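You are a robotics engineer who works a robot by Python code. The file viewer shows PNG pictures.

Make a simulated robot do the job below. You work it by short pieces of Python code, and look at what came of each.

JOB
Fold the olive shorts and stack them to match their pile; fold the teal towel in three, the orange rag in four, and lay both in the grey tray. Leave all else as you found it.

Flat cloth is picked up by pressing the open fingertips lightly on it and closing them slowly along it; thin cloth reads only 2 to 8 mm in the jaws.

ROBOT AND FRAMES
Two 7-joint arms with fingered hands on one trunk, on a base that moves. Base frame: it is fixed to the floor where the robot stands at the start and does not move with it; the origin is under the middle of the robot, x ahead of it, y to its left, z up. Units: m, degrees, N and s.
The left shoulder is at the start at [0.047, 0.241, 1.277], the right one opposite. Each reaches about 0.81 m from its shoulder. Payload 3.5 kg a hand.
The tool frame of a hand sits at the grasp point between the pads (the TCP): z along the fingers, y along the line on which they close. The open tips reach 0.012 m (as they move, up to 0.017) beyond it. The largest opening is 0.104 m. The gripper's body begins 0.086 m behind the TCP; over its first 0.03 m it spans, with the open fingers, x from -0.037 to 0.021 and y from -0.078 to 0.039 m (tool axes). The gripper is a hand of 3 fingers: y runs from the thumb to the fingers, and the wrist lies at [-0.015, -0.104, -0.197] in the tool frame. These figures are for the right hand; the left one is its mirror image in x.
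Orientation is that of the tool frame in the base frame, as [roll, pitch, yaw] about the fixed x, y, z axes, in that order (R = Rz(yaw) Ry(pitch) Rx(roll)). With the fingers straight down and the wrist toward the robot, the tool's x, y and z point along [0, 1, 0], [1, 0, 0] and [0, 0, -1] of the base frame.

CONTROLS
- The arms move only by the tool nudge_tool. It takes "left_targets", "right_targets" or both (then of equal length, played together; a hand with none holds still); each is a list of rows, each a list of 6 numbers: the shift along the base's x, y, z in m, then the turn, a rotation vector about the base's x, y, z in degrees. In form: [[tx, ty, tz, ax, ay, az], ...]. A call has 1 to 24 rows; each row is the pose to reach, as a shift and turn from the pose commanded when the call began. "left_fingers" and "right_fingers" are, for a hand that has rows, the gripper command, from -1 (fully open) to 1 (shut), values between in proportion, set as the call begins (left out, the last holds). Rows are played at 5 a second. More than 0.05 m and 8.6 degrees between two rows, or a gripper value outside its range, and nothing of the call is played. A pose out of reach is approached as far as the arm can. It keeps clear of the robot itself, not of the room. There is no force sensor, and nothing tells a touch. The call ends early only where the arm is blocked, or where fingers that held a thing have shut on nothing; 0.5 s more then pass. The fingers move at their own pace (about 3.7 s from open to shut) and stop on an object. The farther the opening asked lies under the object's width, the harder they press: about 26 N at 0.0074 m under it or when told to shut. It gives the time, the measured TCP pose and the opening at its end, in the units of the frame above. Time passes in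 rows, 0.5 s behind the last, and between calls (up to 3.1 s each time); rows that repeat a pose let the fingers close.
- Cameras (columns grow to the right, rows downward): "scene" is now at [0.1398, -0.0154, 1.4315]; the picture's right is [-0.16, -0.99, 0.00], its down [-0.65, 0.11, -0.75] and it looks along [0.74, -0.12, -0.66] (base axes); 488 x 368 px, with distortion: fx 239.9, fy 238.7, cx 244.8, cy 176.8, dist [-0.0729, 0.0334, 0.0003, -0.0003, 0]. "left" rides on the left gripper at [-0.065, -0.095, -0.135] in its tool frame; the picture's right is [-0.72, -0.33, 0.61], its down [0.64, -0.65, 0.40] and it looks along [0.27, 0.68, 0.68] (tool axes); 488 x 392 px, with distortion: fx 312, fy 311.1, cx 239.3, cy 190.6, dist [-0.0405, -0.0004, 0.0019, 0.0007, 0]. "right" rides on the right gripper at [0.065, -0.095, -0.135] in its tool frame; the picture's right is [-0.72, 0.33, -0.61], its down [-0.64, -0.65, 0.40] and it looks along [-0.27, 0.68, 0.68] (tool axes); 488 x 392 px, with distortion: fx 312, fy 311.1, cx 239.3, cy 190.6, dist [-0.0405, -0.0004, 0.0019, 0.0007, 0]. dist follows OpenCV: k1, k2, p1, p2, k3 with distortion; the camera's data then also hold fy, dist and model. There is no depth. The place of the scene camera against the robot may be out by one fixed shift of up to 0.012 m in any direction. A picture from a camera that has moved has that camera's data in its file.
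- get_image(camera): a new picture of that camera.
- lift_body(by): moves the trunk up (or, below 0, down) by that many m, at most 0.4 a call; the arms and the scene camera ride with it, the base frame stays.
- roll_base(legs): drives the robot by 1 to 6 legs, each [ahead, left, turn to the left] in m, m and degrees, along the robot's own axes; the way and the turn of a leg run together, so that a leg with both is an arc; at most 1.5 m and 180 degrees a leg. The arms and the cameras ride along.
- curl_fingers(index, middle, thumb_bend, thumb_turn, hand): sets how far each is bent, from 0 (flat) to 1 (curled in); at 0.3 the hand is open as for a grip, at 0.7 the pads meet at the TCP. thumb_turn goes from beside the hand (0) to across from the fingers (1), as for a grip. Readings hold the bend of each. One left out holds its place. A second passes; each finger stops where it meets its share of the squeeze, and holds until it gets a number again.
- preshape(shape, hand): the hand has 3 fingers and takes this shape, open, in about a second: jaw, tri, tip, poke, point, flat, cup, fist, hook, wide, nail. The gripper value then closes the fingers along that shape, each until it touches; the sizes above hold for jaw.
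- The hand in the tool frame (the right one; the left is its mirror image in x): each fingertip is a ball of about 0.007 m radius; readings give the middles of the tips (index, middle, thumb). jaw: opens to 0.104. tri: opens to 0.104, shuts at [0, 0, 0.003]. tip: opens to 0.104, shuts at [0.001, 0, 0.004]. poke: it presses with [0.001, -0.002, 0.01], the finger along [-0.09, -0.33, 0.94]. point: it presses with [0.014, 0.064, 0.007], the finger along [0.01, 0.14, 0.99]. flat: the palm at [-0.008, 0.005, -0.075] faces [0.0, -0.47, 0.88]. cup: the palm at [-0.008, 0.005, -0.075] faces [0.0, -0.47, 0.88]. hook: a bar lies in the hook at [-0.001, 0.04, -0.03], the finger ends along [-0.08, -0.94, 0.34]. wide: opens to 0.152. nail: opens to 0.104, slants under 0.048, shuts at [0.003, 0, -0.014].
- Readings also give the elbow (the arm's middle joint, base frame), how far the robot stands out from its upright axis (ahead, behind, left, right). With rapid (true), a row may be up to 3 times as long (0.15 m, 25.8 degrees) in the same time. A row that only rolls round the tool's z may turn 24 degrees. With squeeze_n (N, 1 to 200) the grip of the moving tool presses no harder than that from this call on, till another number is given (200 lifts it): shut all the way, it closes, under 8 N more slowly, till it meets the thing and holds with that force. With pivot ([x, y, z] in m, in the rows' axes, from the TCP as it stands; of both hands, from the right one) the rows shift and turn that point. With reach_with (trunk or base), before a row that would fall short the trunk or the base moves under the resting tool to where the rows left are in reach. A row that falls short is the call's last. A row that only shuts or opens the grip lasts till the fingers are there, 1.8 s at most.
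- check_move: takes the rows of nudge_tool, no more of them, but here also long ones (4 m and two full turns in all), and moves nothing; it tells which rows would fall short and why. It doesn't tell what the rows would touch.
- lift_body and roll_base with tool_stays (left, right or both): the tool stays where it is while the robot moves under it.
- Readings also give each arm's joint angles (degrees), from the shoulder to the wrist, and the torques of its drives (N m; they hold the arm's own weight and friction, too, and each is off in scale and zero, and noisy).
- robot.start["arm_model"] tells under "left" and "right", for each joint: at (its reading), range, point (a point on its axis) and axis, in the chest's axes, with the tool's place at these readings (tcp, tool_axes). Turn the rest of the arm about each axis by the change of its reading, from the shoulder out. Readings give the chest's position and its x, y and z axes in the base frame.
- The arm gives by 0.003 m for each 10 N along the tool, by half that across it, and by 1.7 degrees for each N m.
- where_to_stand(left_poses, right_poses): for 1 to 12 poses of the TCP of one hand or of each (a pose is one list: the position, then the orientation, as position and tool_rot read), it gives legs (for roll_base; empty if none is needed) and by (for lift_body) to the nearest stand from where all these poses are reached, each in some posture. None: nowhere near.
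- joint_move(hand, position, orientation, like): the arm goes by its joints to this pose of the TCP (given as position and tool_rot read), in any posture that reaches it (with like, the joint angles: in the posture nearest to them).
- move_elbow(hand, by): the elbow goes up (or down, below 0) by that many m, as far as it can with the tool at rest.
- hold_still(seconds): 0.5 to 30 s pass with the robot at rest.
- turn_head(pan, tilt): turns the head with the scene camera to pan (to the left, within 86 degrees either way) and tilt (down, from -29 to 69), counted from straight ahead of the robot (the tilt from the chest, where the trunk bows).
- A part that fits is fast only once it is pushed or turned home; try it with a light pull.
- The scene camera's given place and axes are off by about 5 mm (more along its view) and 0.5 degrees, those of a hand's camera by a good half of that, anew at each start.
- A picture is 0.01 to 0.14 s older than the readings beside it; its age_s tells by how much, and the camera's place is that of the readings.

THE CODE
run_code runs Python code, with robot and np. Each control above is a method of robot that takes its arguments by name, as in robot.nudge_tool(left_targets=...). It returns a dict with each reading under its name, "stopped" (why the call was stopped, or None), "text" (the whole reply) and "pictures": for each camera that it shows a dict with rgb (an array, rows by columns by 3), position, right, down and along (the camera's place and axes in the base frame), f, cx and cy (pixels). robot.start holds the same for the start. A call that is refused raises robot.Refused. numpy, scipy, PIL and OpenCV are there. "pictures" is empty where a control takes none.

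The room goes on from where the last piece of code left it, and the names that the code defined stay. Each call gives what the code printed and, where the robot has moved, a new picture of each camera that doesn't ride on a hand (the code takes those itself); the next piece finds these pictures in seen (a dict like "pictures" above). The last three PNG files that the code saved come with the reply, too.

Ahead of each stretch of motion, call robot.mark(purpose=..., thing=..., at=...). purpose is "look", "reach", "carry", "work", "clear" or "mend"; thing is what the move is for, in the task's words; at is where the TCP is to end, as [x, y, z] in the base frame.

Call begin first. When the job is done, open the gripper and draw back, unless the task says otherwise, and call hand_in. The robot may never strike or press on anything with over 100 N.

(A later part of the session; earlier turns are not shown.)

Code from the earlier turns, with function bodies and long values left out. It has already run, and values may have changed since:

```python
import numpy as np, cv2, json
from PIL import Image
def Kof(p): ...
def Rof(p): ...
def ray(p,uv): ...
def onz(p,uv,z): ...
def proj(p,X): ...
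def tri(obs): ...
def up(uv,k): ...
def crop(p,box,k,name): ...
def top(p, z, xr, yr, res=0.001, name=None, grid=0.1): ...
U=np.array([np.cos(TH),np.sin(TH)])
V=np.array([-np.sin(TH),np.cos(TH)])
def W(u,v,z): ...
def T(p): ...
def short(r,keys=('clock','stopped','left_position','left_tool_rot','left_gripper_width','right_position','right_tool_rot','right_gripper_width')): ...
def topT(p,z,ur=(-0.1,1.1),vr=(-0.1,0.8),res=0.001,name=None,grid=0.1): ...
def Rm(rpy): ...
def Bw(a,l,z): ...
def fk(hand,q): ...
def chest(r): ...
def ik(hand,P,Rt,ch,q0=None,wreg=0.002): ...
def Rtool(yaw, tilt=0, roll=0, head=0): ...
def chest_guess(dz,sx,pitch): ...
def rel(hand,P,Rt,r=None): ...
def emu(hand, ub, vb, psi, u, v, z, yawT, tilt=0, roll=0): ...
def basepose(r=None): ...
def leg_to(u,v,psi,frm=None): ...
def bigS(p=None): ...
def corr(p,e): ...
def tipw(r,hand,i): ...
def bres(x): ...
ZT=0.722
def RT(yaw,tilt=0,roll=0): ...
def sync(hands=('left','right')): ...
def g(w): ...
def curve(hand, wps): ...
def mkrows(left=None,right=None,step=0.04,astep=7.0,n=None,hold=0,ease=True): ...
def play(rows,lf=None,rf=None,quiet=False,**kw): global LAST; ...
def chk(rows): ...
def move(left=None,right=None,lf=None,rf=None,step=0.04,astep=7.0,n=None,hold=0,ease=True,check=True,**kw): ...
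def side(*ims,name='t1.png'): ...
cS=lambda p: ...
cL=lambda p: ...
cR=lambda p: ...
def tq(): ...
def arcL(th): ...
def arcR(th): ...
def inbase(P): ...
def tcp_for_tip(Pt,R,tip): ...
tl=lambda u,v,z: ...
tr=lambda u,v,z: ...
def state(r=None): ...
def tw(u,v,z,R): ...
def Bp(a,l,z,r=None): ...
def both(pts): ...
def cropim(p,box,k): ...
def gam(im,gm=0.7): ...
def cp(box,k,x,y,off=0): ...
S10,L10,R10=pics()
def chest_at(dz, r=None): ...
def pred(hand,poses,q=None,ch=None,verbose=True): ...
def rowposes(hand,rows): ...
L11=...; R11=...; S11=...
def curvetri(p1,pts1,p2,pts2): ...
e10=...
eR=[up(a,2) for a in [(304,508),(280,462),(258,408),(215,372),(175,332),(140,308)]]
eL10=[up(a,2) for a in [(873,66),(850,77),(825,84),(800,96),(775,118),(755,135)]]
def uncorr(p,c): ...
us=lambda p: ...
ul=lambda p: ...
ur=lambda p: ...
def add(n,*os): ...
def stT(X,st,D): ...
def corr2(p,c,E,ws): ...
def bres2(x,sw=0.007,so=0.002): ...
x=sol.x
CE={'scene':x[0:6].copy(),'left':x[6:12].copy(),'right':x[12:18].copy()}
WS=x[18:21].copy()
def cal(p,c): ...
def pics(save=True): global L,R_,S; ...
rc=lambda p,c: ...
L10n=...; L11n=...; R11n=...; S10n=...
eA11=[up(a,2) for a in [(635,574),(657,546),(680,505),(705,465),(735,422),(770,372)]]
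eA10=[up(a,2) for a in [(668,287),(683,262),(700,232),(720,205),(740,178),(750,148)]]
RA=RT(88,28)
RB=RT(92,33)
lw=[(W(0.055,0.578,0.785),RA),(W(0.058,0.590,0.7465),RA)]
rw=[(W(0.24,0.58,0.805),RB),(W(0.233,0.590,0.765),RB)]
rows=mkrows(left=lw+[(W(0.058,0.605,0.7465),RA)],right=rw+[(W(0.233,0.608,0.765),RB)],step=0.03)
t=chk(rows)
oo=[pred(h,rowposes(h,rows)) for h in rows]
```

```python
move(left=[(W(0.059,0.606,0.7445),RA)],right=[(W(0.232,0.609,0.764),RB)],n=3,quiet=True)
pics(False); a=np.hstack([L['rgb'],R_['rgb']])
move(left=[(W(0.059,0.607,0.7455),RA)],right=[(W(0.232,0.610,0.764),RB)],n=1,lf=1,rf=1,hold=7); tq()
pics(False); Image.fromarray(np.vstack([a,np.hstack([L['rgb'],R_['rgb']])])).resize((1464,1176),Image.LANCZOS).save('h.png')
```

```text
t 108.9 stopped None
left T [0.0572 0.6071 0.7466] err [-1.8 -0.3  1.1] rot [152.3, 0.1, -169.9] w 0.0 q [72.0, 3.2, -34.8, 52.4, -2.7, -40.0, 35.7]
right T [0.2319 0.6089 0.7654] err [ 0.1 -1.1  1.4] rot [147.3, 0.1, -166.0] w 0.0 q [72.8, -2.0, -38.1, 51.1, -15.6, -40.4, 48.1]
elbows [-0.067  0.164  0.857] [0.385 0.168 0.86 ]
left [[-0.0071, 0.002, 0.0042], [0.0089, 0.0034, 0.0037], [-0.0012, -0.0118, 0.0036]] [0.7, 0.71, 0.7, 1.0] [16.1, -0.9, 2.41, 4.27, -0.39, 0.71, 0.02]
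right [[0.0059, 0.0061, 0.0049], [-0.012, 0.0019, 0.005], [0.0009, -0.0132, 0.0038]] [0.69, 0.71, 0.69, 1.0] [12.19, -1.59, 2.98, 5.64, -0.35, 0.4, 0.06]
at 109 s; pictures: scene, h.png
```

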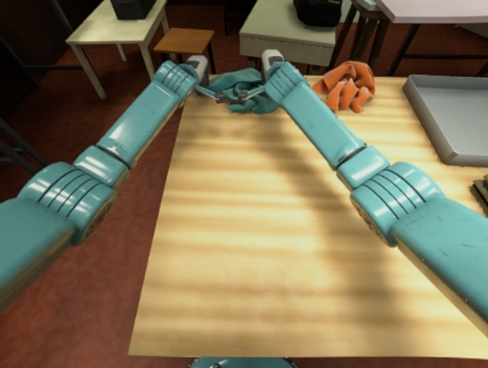

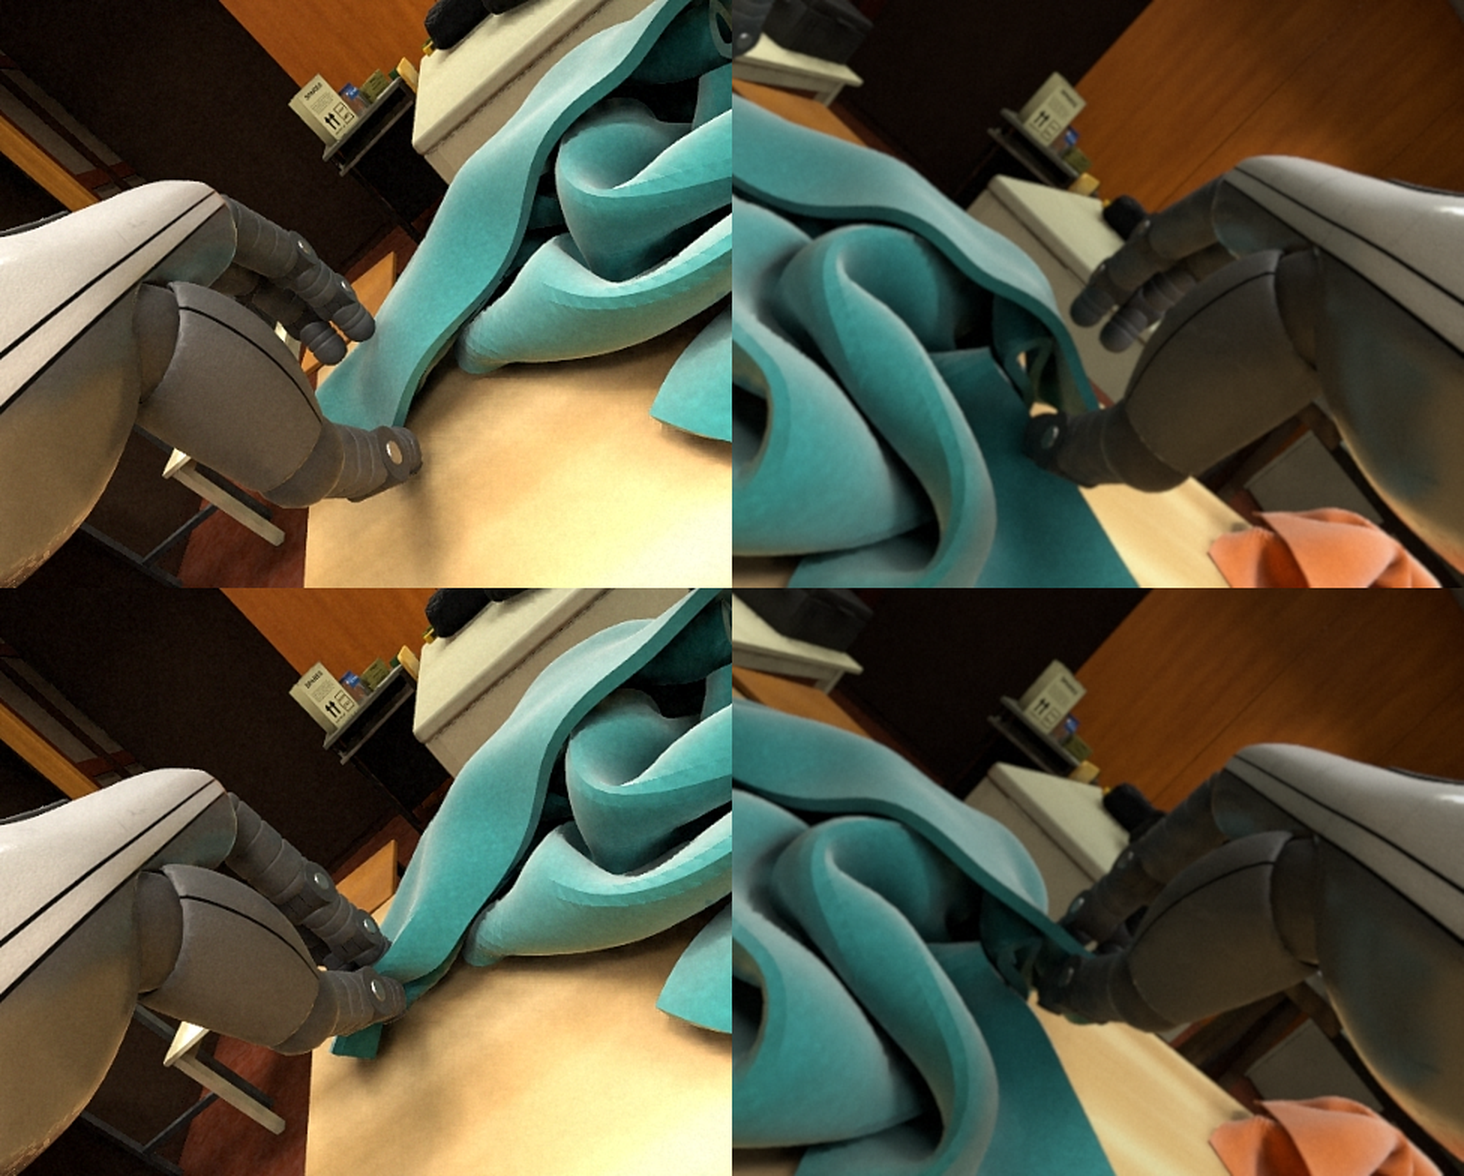

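```python
robot.mark(purpose='work',thing='teal towel: lift it by two corners to shake it out',at=list(W(0.24,0.5,1.12)))
move(left=[(W(0.058,0.597,0.80),RT(89,24)),(W(0.056,0.585,0.87),RT(90,20))],right=[(W(0.236,0.598,0.81),RT(91,27)),(W(0.241,0.585,0.87),RT(90,20))],step=0.025); tq()
pics(); side(gam(cropim(S,(160,20,330,140),8)),name='a.png')
```

```text
t 111.0 stopped None
left T [0.055  0.5851 0.8718] err [-1.  -0.1  1.8] rot [160.0, 0.1, -167.8] w 0.0 q [83.0, 4.3, -32.7, 63.7, 8.8, -67.8, 28.6]
right T [0.2414 0.5841 0.8712] err [ 0.6 -0.8  1.2] rot [160.0, 0.2, -167.9] w 0.0 q [84.4, -1.4, -34.4, 59.8, 3.6, -68.3, 33.0]
elbows [-0.075  0.19   0.91 ] [0.39  0.196 0.917]
left [[-0.0071, 0.002, 0.0042], [0.0091, 0.0015, 0.0042], [-0.0012, -0.011, 0.0037]] [0.7, 0.71, 0.69, 1.0] [16.25, -0.18, 3.17, 4.17, -0.38, 0.66, -0.03]
right [[0.0059, 0.0032, 0.0041], [-0.0123, 0.0027, 0.0056], [0.002, -0.01, 0.0043]] [0.7, 0.7, 0.7, 1.0] [13.02, -0.83, 3.69, 4.84, -0.29, 0.44, 0.04]
at 111 s; pictures: scene, h.png, a.png
```

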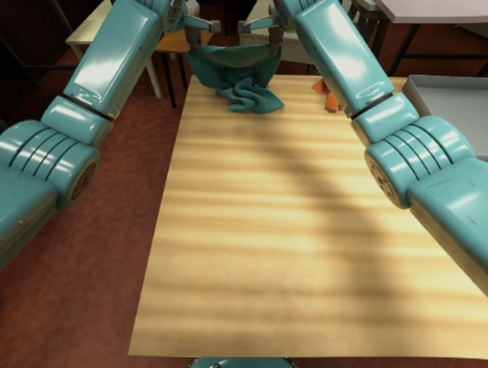

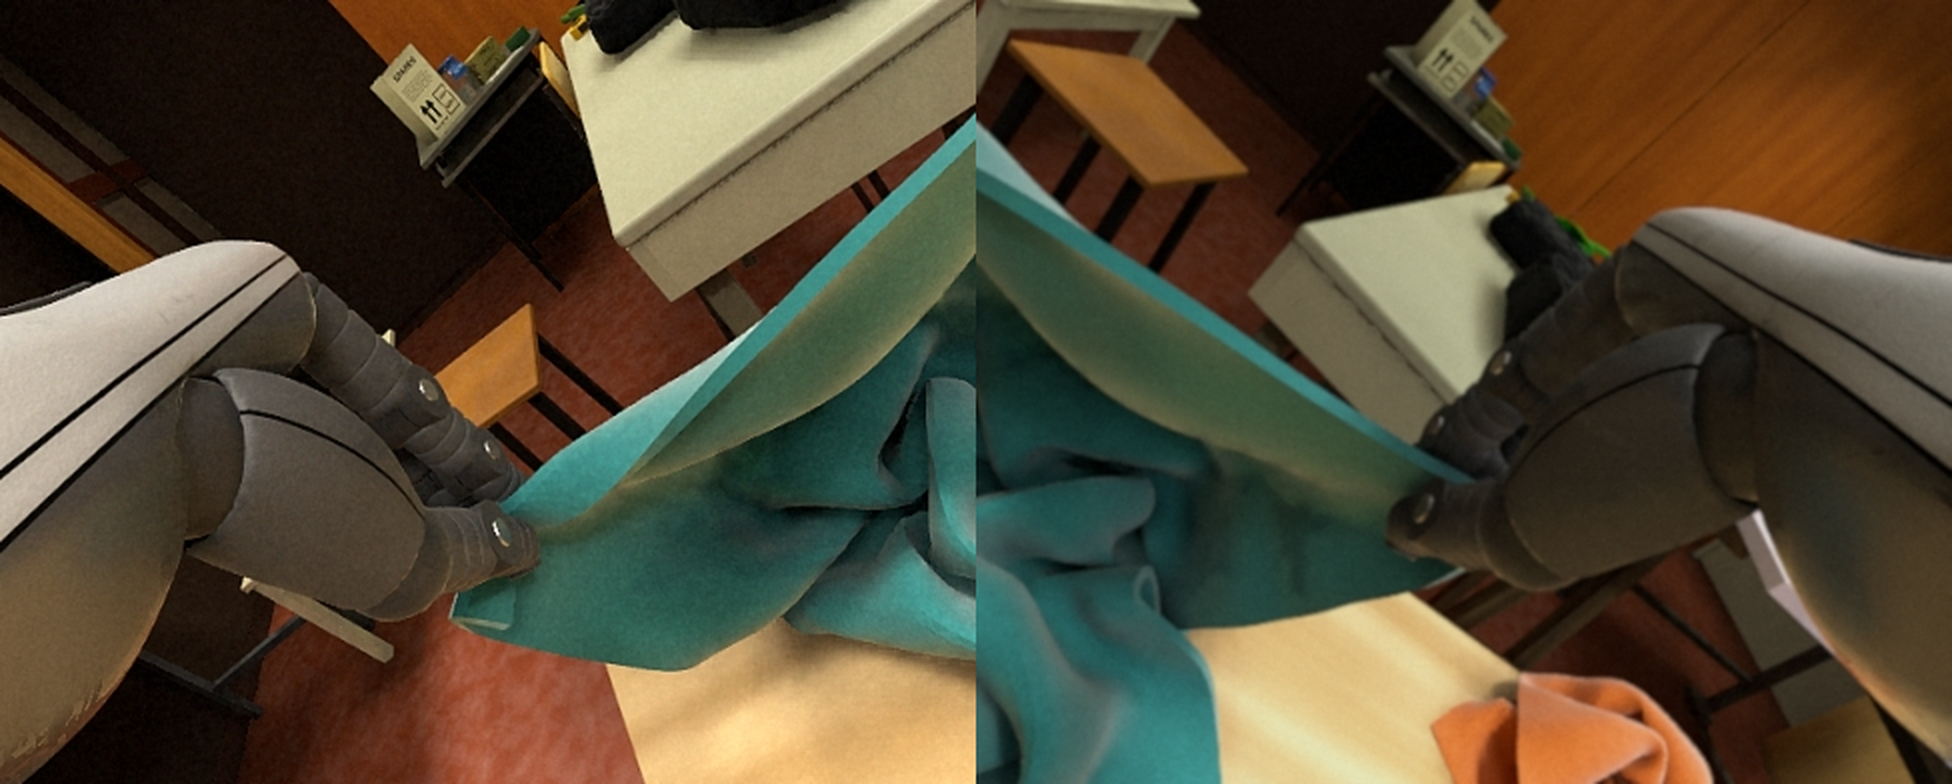

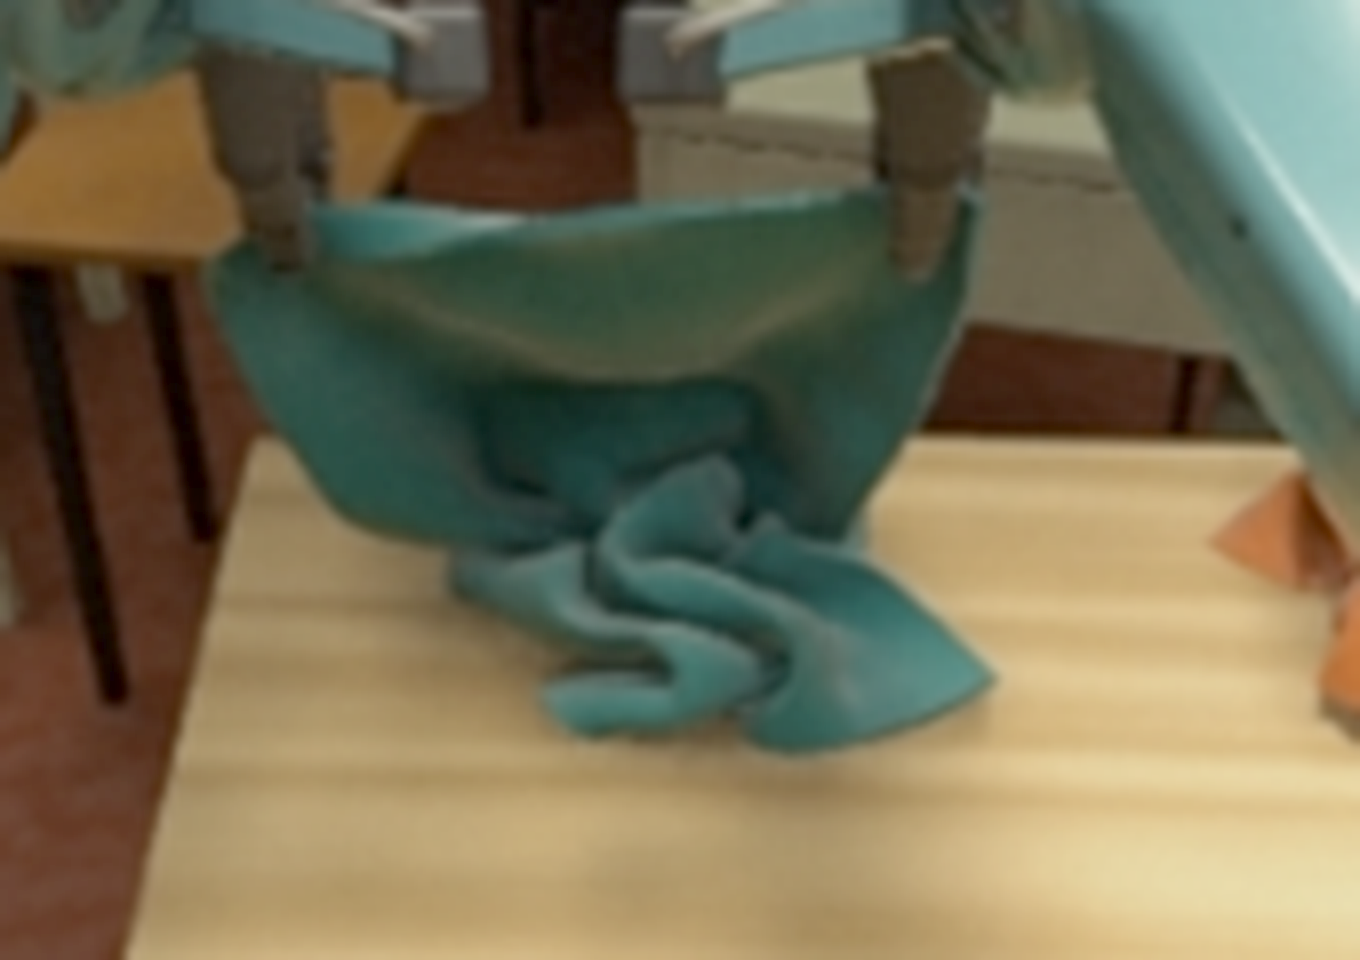

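```python
r=move(left=[(W(0.07,0.49,0.98),RT(90,25))],right=[(W(0.261,0.49,0.98),RT(90,25))],step=0.035)
LAST=robot.lift_body(by=0.185); sync(); state(); print(LAST['trunk travel left (down, up)'])
pics(); bigS()
```

```text
t 116.0 stopped None
left T [0.069  0.4891 0.9812] err [-0.8 -1.1  1.2] rot [155.1, 0.3, -167.8] w 0.0 q [86.3, 12.1, -38.0, 95.5, 13.6, -92.4, 38.3]
right T [0.2605 0.4883 0.9815] err [-0.2 -1.8  1.5] rot [155.0, 0.0, -167.8] w 0.0 q [88.1, 11.9, -41.4, 95.1, 13.6, -93.2, 41.9]
elbows [-0.114  0.191  0.926] [0.457 0.2   0.934]
t 118.8 stopped None
left T [0.0684 0.4912 1.1637] err [0. 0. 0.] rot [155.4, 0.3, -167.7] w 0.0 q [75.6, 0.2, -25.2, 74.2, 3.5, -80.0, 24.5]
right T [0.26   0.49   1.1641] err [0. 0. 0.] rot [155.4, 0.1, -167.7] w 0.0 q [76.0, -1.0, -26.7, 73.8, 2.0, -80.9, 26.5]
elbows [-0.056  0.129  1.119] [0.396 0.133 1.122]
[-0.303, 0.451]
at 119 s; pictures: scene, h.png, s1.png
```

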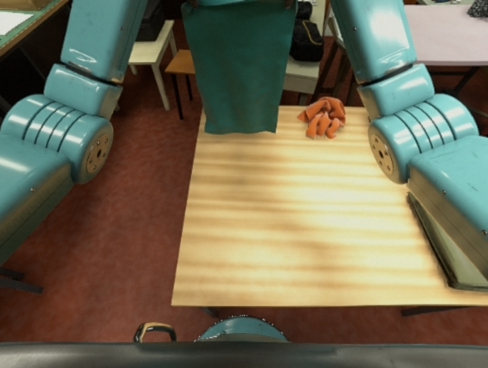

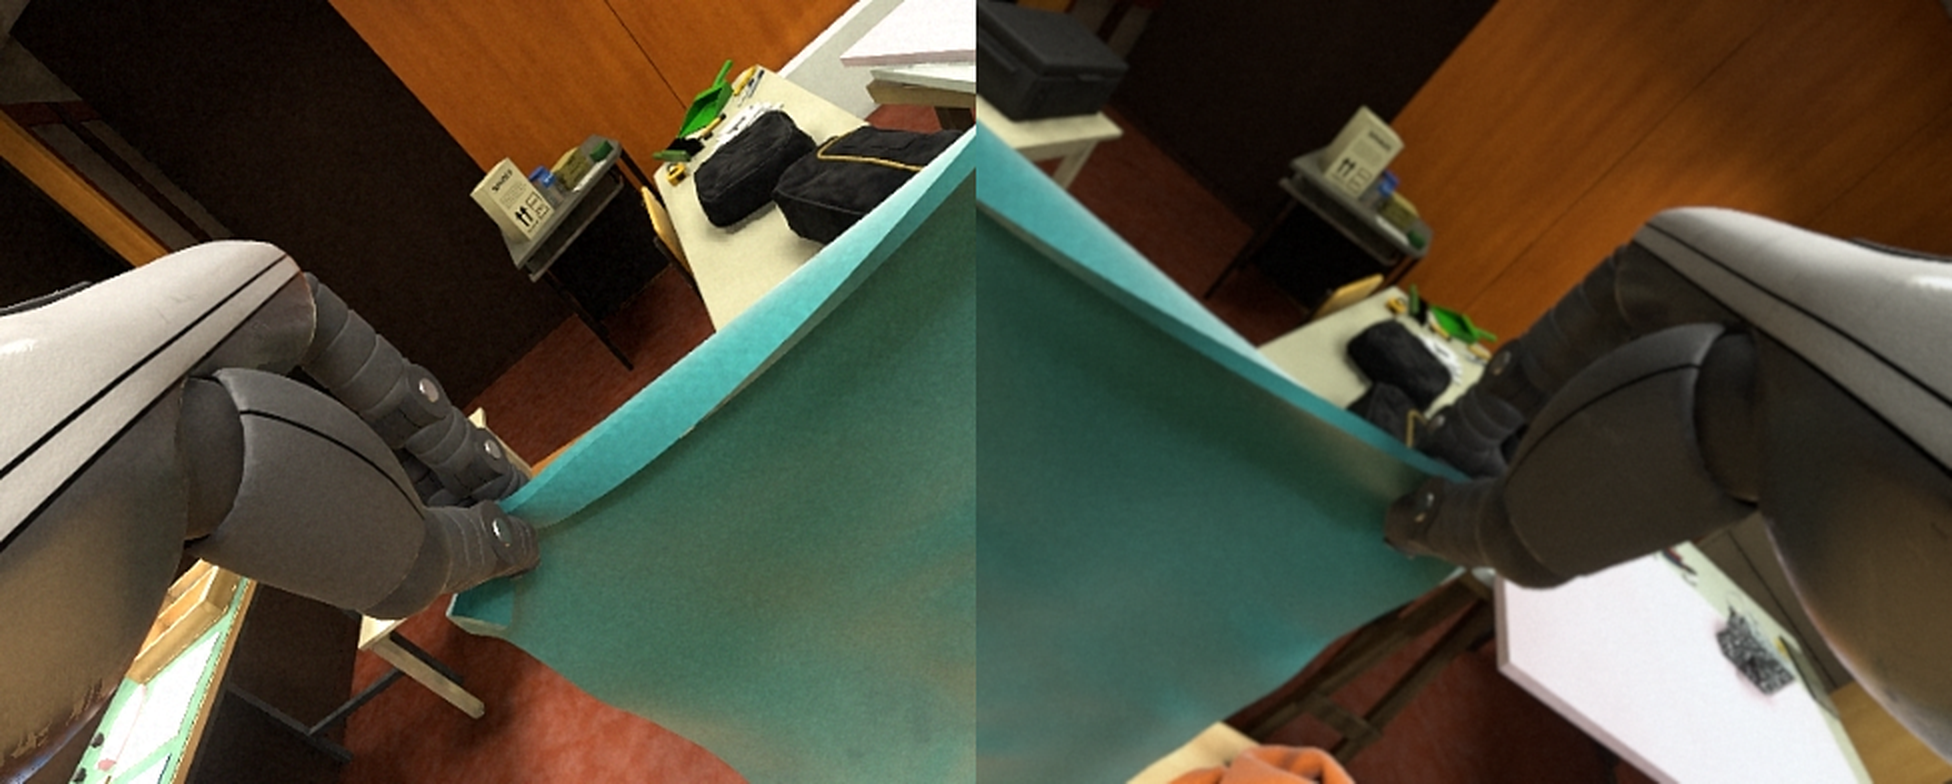

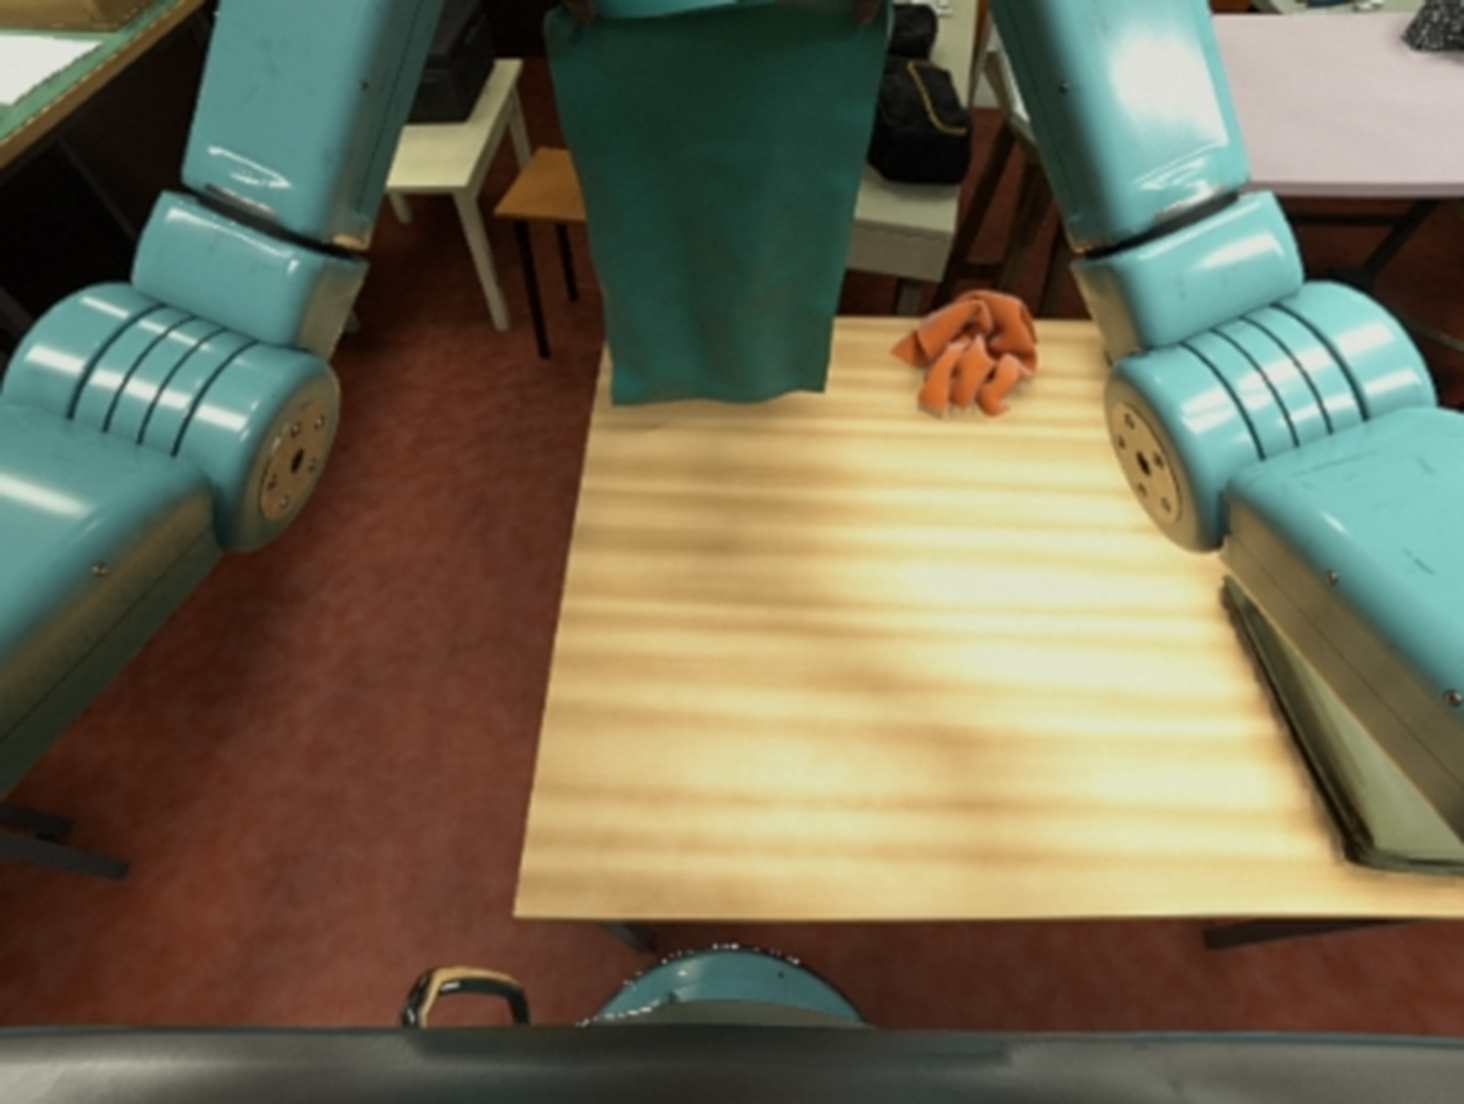

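```python
def onv(p,uv,v):
    o,d=ray(p,uv); to=T(o); td=np.array([d[:2]@U,d[:2]@V,d[2]]); return to+td*(v-to[1])/td[1]
for v in (0.49,0.505,0.52):
    print(v,[onv(S,up(a,3),v).round(3).tolist() for a in [(612,405),(825,391),(720,400),(545,25),(892,10),(592,230),(852,230)]])
print(T(onz(S,up((640,430),3),ZT)))
S12=S
```

```text
0.49 [[0.036, 0.49, 0.769], [0.27, 0.49, 0.794], [0.156, 0.49, 0.779], [0.04, 0.49, 1.145], [0.28, 0.49, 1.156], [0.048, 0.49, 0.985], [0.274, 0.49, 0.987]]
0.505 [[0.032, 0.505, 0.754], [0.272, 0.505, 0.78], [0.156, 0.505, 0.764], [0.036, 0.505, 1.14], [0.283, 0.505, 1.151], [0.044, 0.505, 0.976], [0.277, 0.505, 0.978]]
0.52 [[0.029, 0.52, 0.739], [0.275, 0.52, 0.765], [0.155, 0.52, 0.749], [0.032, 0.52, 1.135], [0.285, 0.52, 1.146], [0.041, 0.52, 0.966], [0.279, 0.52, 0.968]]
[0.06180944 0.49657405 0.722     ]
at 119 s; pictures: none, as the robot has not moved
```

```python
uL,uR=0.105,0.297
def both(pts): return dict(left=[(W(uL,v,z),RT(90,t)) for v,z,t in pts],right=[(W(uR,v,z),RT(90,t)) for v,z,t in pts])
robot.mark(purpose='work',thing='teal towel: lay the first third and fold over it',at=list(W(uR,0.2,0.76)))
rows=mkrows(**both([(0.36,1.16,30),(0.27,1.135,32),(0.285,1.10,32),(0.345,1.072,28),(0.41,1.03,22),(0.455,0.985,18)]),step=0.026)
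t=chk(rows); [pred(h,rowposes(h,rows)) for h in rows]
if 'fall short' not in t: play(rows)
pics(); bigS()
```

```text
22 rows: every row is in reach
left fingertips at the last pose, as now bent (base frame): [[0.677, -0.406, 0.984], [0.661, -0.409, 0.984], [0.674, -0.419, 0.98]]
right fingertips at the last pose, as now bent (base frame): [[0.852, -0.367, 0.984], [0.87, -0.363, 0.983], [0.859, -0.378, 0.98]]
left end q [ 56.   1. -33.  79.  -3. -73.  34.] maxerr 0.0 elbow end [-0.054  0.083  1.027] lowest [-0.077  0.051  0.989]
right end q [ 53.   8. -29.  85.   2. -74.  30.] maxerr 0.0 elbow end [0.44  0.079 1.016] lowest [0.468 0.043 0.983]
t 124.5 stopped None
left T [0.1056 0.4534 0.9878] err [ 0.9 -1.4  2.8] rot [161.5, -0.3, -167.8] w 0.0 q [65.4, 10.6, -52.1, 79.2, 9.2, -72.5, 49.1]
right T [0.2975 0.4544 0.9872] err [ 0.7 -0.5  2.2] rot [161.6, -0.1, -168.0] w 0.0 q [57.5, 13.8, -38.7, 85.1, 7.5, -72.9, 38.4]
elbows [-0.1    0.102  1.064] [0.468 0.087 1.035]
at 125 s; pictures: scene, h.png, s1.png
```

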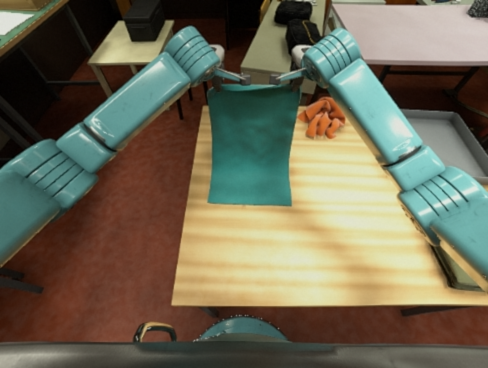

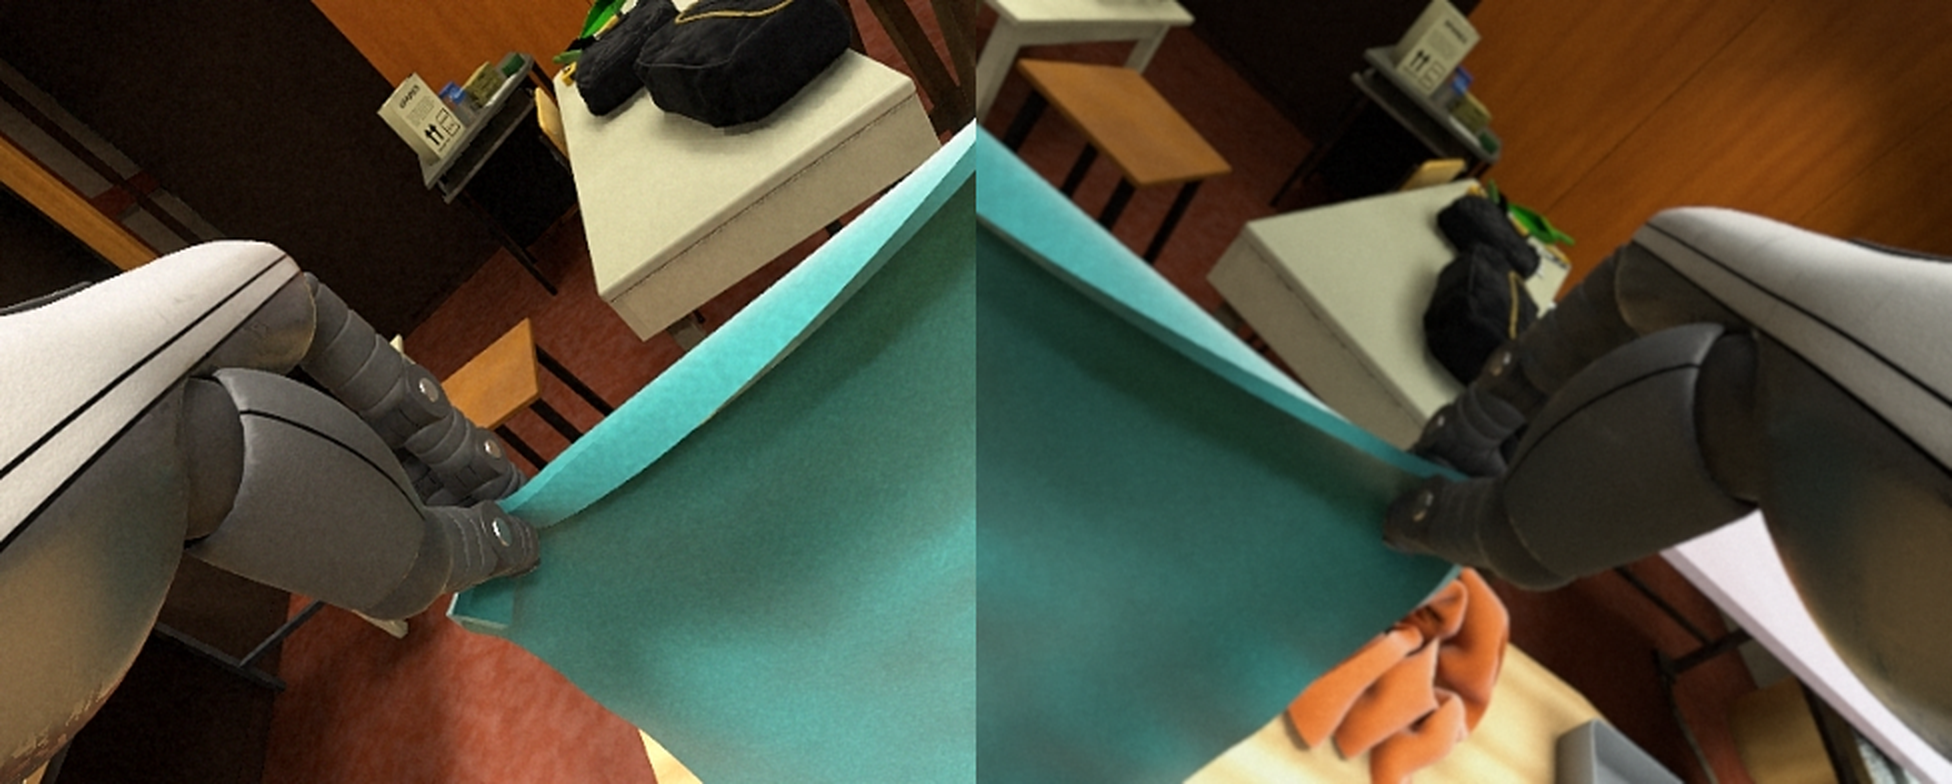

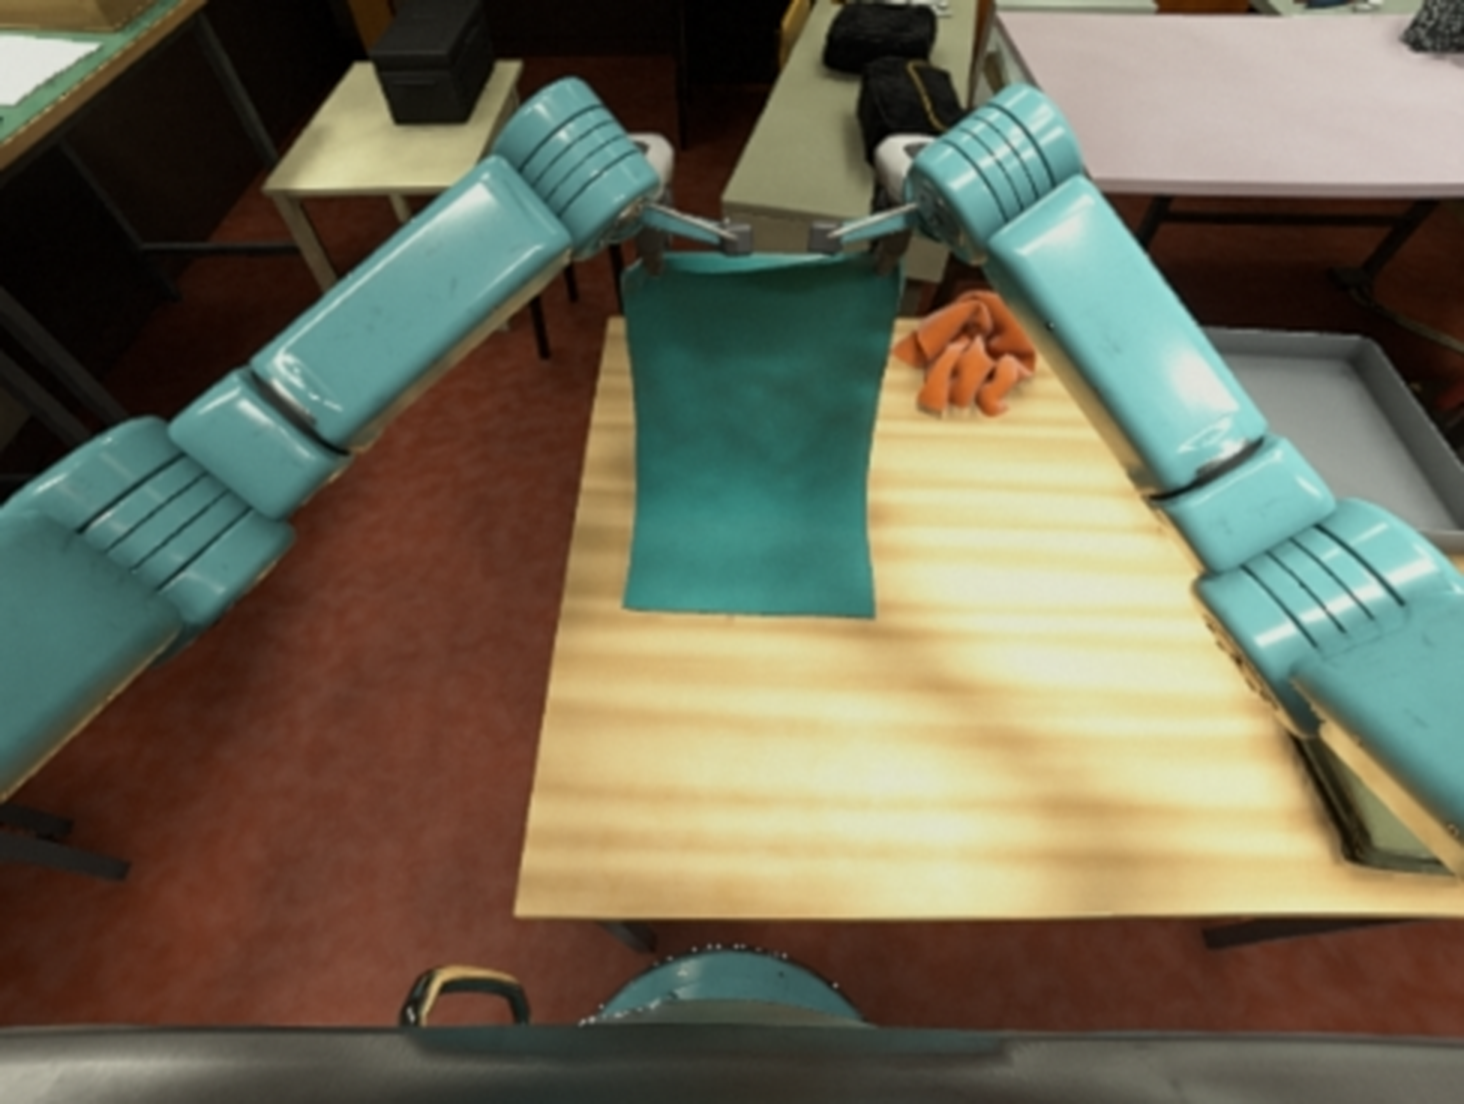

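```python
S13=S
def tealmask(rgb):
    a=rgb.astype(float); return (a[...,1]-a[...,0])/(a.sum(-1)+1)
FL=T(onz(S,up((623,609),3),ZT)); FR=T(onz(S,up((876,618),3),ZT)); print(FL,FR,np.linalg.norm(FL-FR))
def onu(p,uv,u):
    o,d=ray(p,uv); to=T(o); td=np.array([d[:2]@U,d[:2]@V,d[2]]); return to+td*(u-to[0])/td[0]
# earlier hanging picture with the known width
w=np.linalg.norm(FL-FR)
for v in (0.49,0.505):
    a,b=onv(S12,up((612,405),3),v),onv(S12,up((825,391),3),v); print(v,b[0]-a[0],a[2],b[2])
topT(S,ZT,(0,0.45),(0.15,0.6),0.0006,name='t1.png',grid=0.05);
```

```text
[0.06655251 0.25839435 0.722     ] [0.31345868 0.25196583 0.722     ] 0.2469898368176497
0.49 0.23363924962001625 0.769372202649081 0.7940586523828309
0.505 0.23979803203898634 0.7543087660874477 0.7796459561092881
at 125 s; pictures: t1.png
```

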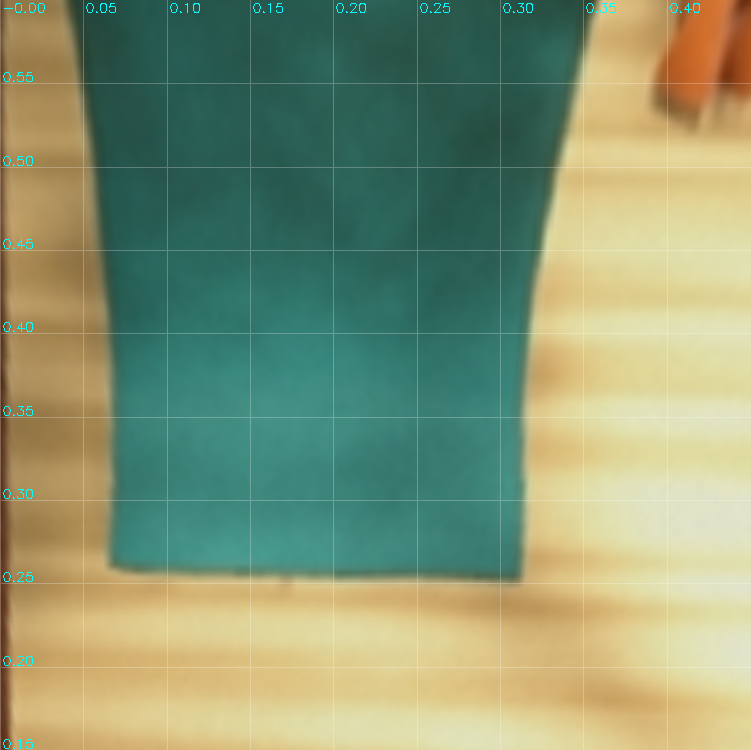

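```python
move(left=[(W(0.103,0.532,0.982),RT(90,20))],right=[(W(0.295,0.527,0.985),RT(90,20))],step=0.02)
pics(False); S14=S
im=topT(S,ZT,(0,0.45),(0.2,0.6),0.0006,name='t1.png',grid=0.05);
```

```text
t 129.5 stopped None
left T [0.1037 0.5303 0.984 ] err [ 1.1 -1.6  2. ] rot [159.9, -0.3, -167.7] w 0.0 q [74.1, 1.0, -50.7, 48.2, 10.3, -54.0, 43.6]
right T [0.2954 0.5259 0.9873] err [ 0.6 -0.9  2.3] rot [159.7, 0.4, -167.9] w 0.0 q [66.9, 6.7, -38.5, 59.5, 7.3, -58.0, 34.6]
elbows [-0.051  0.123  1.106] [0.432 0.115 1.075]
at 130 s; pictures: scene, t1.png
```

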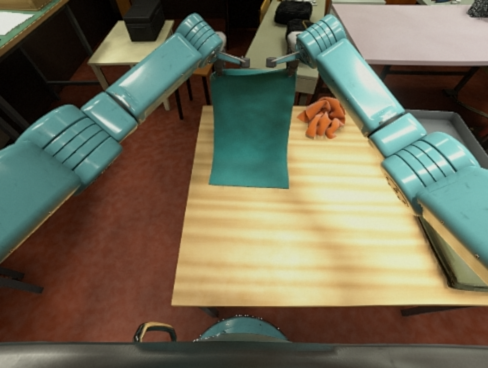

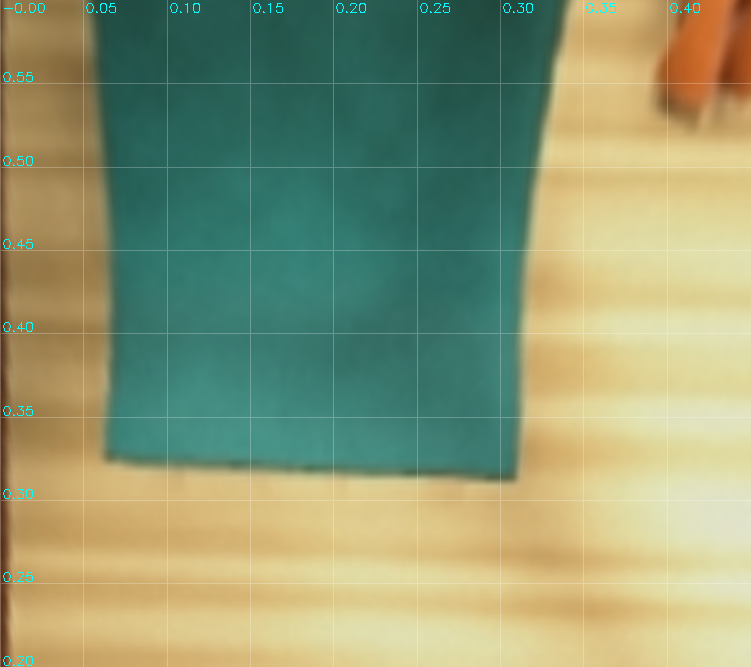

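```python
def arc(th,hand):
    th_=np.radians(th); s=(th-90)/90
    v0,z0=(0.452,0.735) if hand=='left' else (0.440,0.735)
    Rr=(0.242+0.012*s) if hand=='left' else (0.25+0.012*s)
    v=v0+Rr*np.cos(th_); u=(0.101 if hand=='left' else 0.293)+0.049*(v-0.45)
    return (W(u,v,z0+Rr*np.sin(th_)),RT(87.5,20+22*max(0,s)))
ths=[92,112,132,152,166,175.5]
rows=mkrows(left=[arc(t,'left') for t in ths],right=[arc(t,'right') for t in ths],step=0.027)
t=chk(rows); oo=[pred(h,rowposes(h,rows)) for h in rows]
if 'fall short' not in t: play(rows)
pics(); S15=S
im=topT(S,ZT+0.006,(0,0.45),(0.1,0.55),0.0006,name='t1.png',grid=0.05);
```

```text
21 rows: every row is in reach
left fingertips at the last pose, as now bent (base frame): [[0.715, -0.658, 0.756], [0.699, -0.661, 0.756], [0.711, -0.669, 0.747]]
right fingertips at the last pose, as now bent (base frame): [[0.893, -0.638, 0.757], [0.91, -0.637, 0.755], [0.899, -0.647, 0.748]]
left end q [ 18.  28. -75.  99. -65. -66. 101.] maxerr 0.0 elbow end [-0.18  -0.101  0.934] lowest [-0.18  -0.101  0.934]
right end q [  7.  26. -65. 101. -72. -66.  98.] maxerr 0.0 elbow end [ 0.525 -0.146  0.924] lowest [ 0.525 -0.146  0.924]
t 138.1 stopped None
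left T [0.0888 0.1975 0.7571] err [ 0.5 -1.8  2.2] rot [139.0, -0.4, -170.2] w 0.0 q [18.2, 27.7, -75.5, 99.3, -64.9, -67.1, 100.3]
right T [0.2799 0.1786 0.7585] err [ 0.3 -0.8  3. ] rot [138.8, -0.1, -170.3] w 0.0 q [7.5, 26.4, -65.9, 101.8, -71.1, -67.1, 98.5]
elbows [-0.18  -0.102  0.933] [ 0.527 -0.143  0.925]
at 138 s; pictures: scene, h.png, t1.png
```

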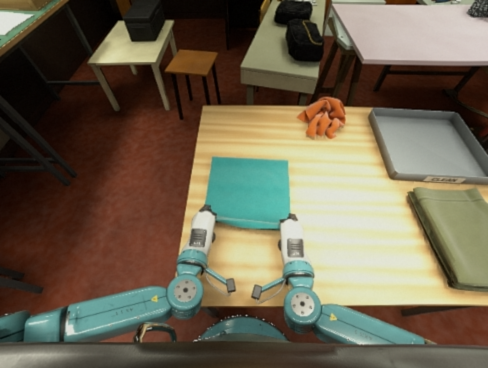

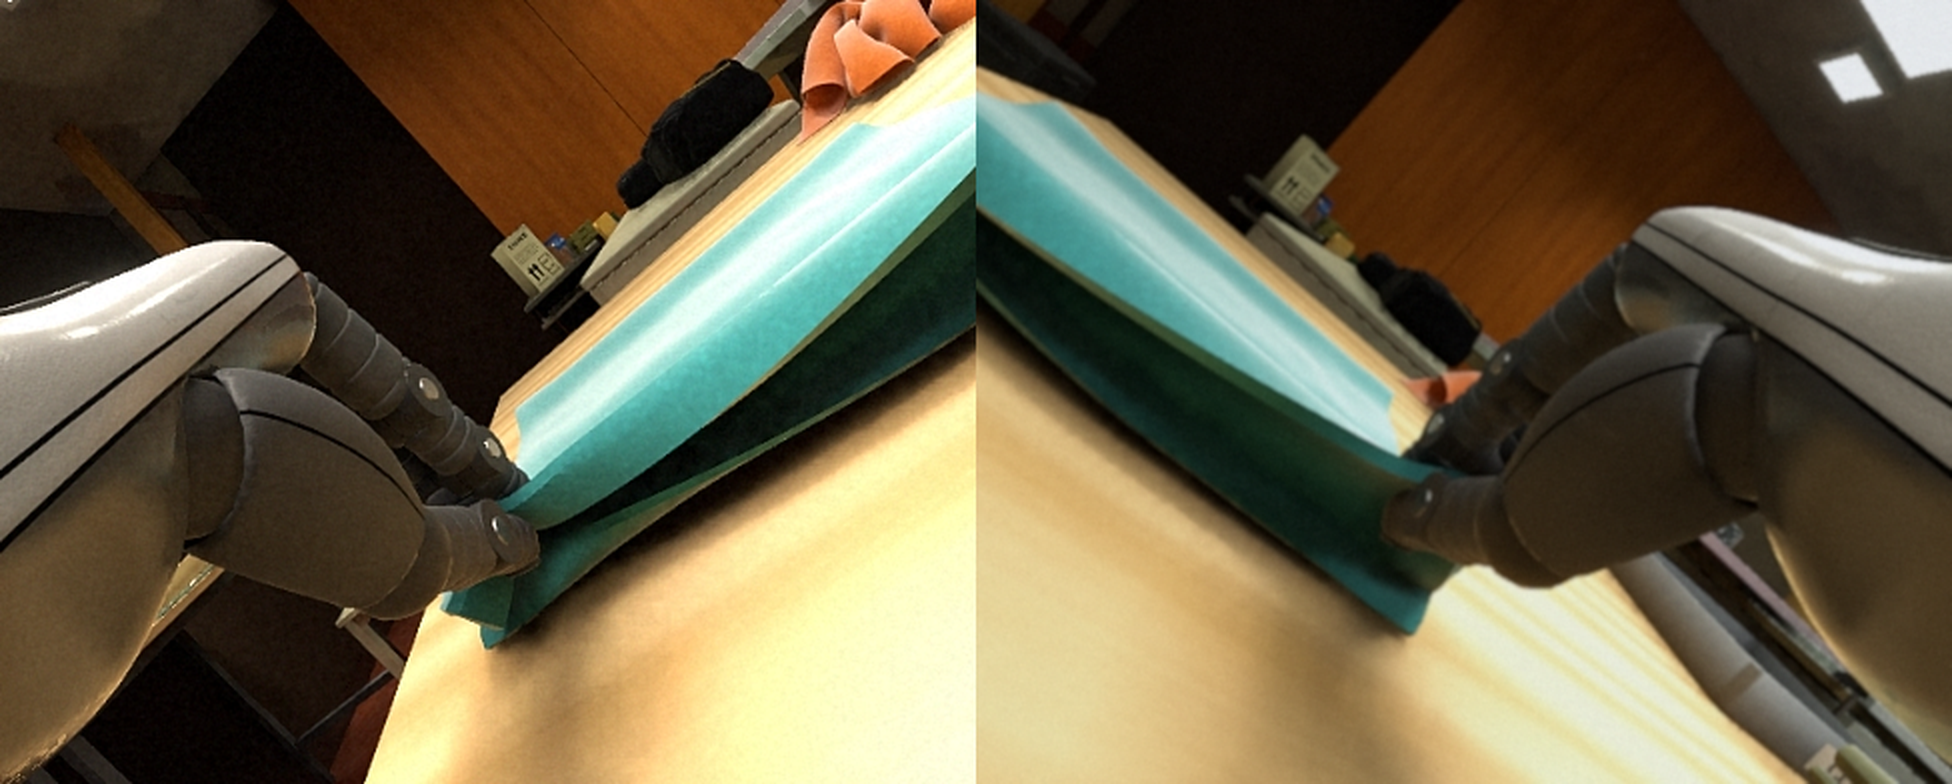

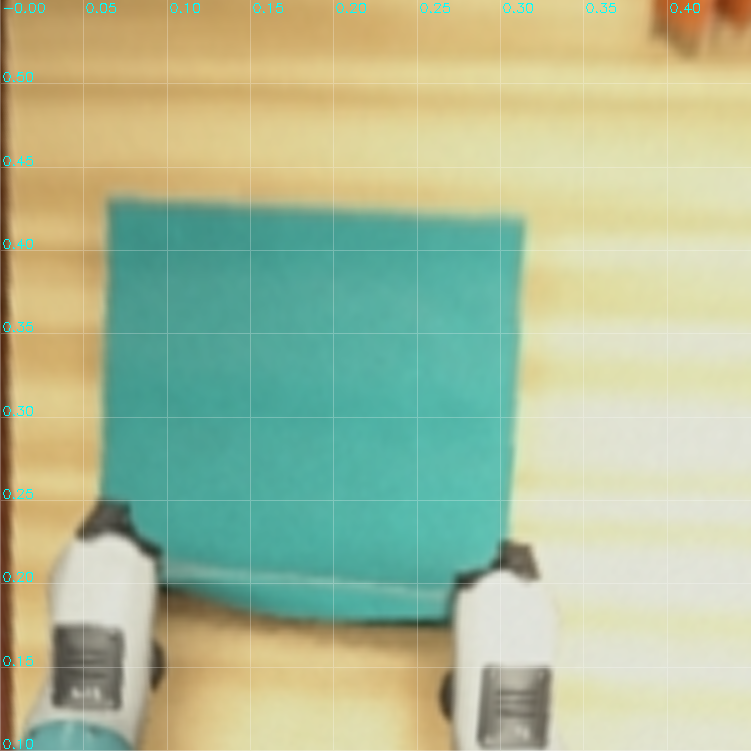

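```python
def avgpic(c,n=8):
    ps=[robot.get_image(camera=c)['pictures'][c] for i in range(n)]
    p=cal(ps[0],c); p['rgb']=np.mean([q['rgb'] for q in ps],0).astype(np.float32); print('noise',np.std(ps[0]['rgb'].astype(float)-ps[1]['rgb'])); return p
Sa=avgpic('scene')
im=topT(Sa,ZT+0.006,(0,0.38),(0.15,0.47),0.0005,grid=None)
gch=im[...,1]; prof=gch[:,200:560].mean(1)
import matplotlib; matplotlib.use('Agg'); import matplotlib.pyplot as plt
fig,ax=plt.subplots(1,2,figsize=(14,6)); ax[0].imshow(gch,vmin=130,vmax=195,cmap='gray',extent=(0,0.38,0.15,0.47)); 
for c0,c1 in ((150,280),(300,430),(450,580)): ax[1].plot(0.47-np.arange(len(prof))*0.0005,gch[:,c0:c1].mean(1))
ax[1].grid(); plt.savefig('a.png'); plt.close()
```

```text
noise 1.0550879355693776
Traceback (most recent call last):
  File "code67", line 8, in <module>
    import matplotlib; matplotlib.use('Agg'); import matplotlib.pyplot as plt
    ^^^^^^^^^^^^^^^^^
ModuleNotFoundError: No module named 'matplotlib'
at 142 s; pictures: none, as the robot has not moved
```

```python
Image.fromarray(np.clip((gch-135)/55*255,0,255).astype(np.uint8)).save('a.png')
for v in np.arange(0.42,0.2,-0.008):
    r=int((0.47-v)/0.0005); print(round(v,3),[round(float(gch[r-3:r+3,c0:c1].mean()),1) for c0,c1 in ((150,280),(300,430),(450,580))])
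```

```text
0.42 [145.6, 157.3, 181.7]
0.412 [147.5, 158.2, 167.4]
0.404 [147.9, 158.8, 169.3]
0.396 [149.0, 161.2, 171.6]
0.388 [152.5, 163.9, 174.6]
0.38 [155.7, 166.4, 177.1]
0.372 [157.4, 168.4, 179.2]
0.364 [157.9, 169.5, 180.3]
0.356 [158.9, 169.6, 182.3]
0.348 [159.8, 170.8, 182.3]
0.34 [160.4, 171.3, 182.9]
0.332 [160.7, 172.1, 183.4]
0.324 [160.1, 172.3, 184.4]
0.316 [159.5, 170.5, 184.2]
0.308 [158.9, 169.0, 182.3]
0.3 [159.9, 170.0, 181.3]
0.292 [161.3, 172.5, 181.9]
0.284 [162.4, 173.5, 183.7]
0.276 [163.4, 174.7, 184.9]
0.268 [164.8, 174.6, 186.5]
0.26 [165.1, 175.1, 187.1]
0.252 [164.6, 176.0, 187.2]
0.244 [161.1, 176.3, 187.0]
0.236 [158.2, 176.0, 187.0]
0.228 [150.8, 174.8, 185.4]
0.22 [148.6, 172.4, 180.9]
0.212 [165.4, 166.1, 175.9]
0.204 [168.5, 171.9, 145.6]
at 142 s; pictures: a.png
```

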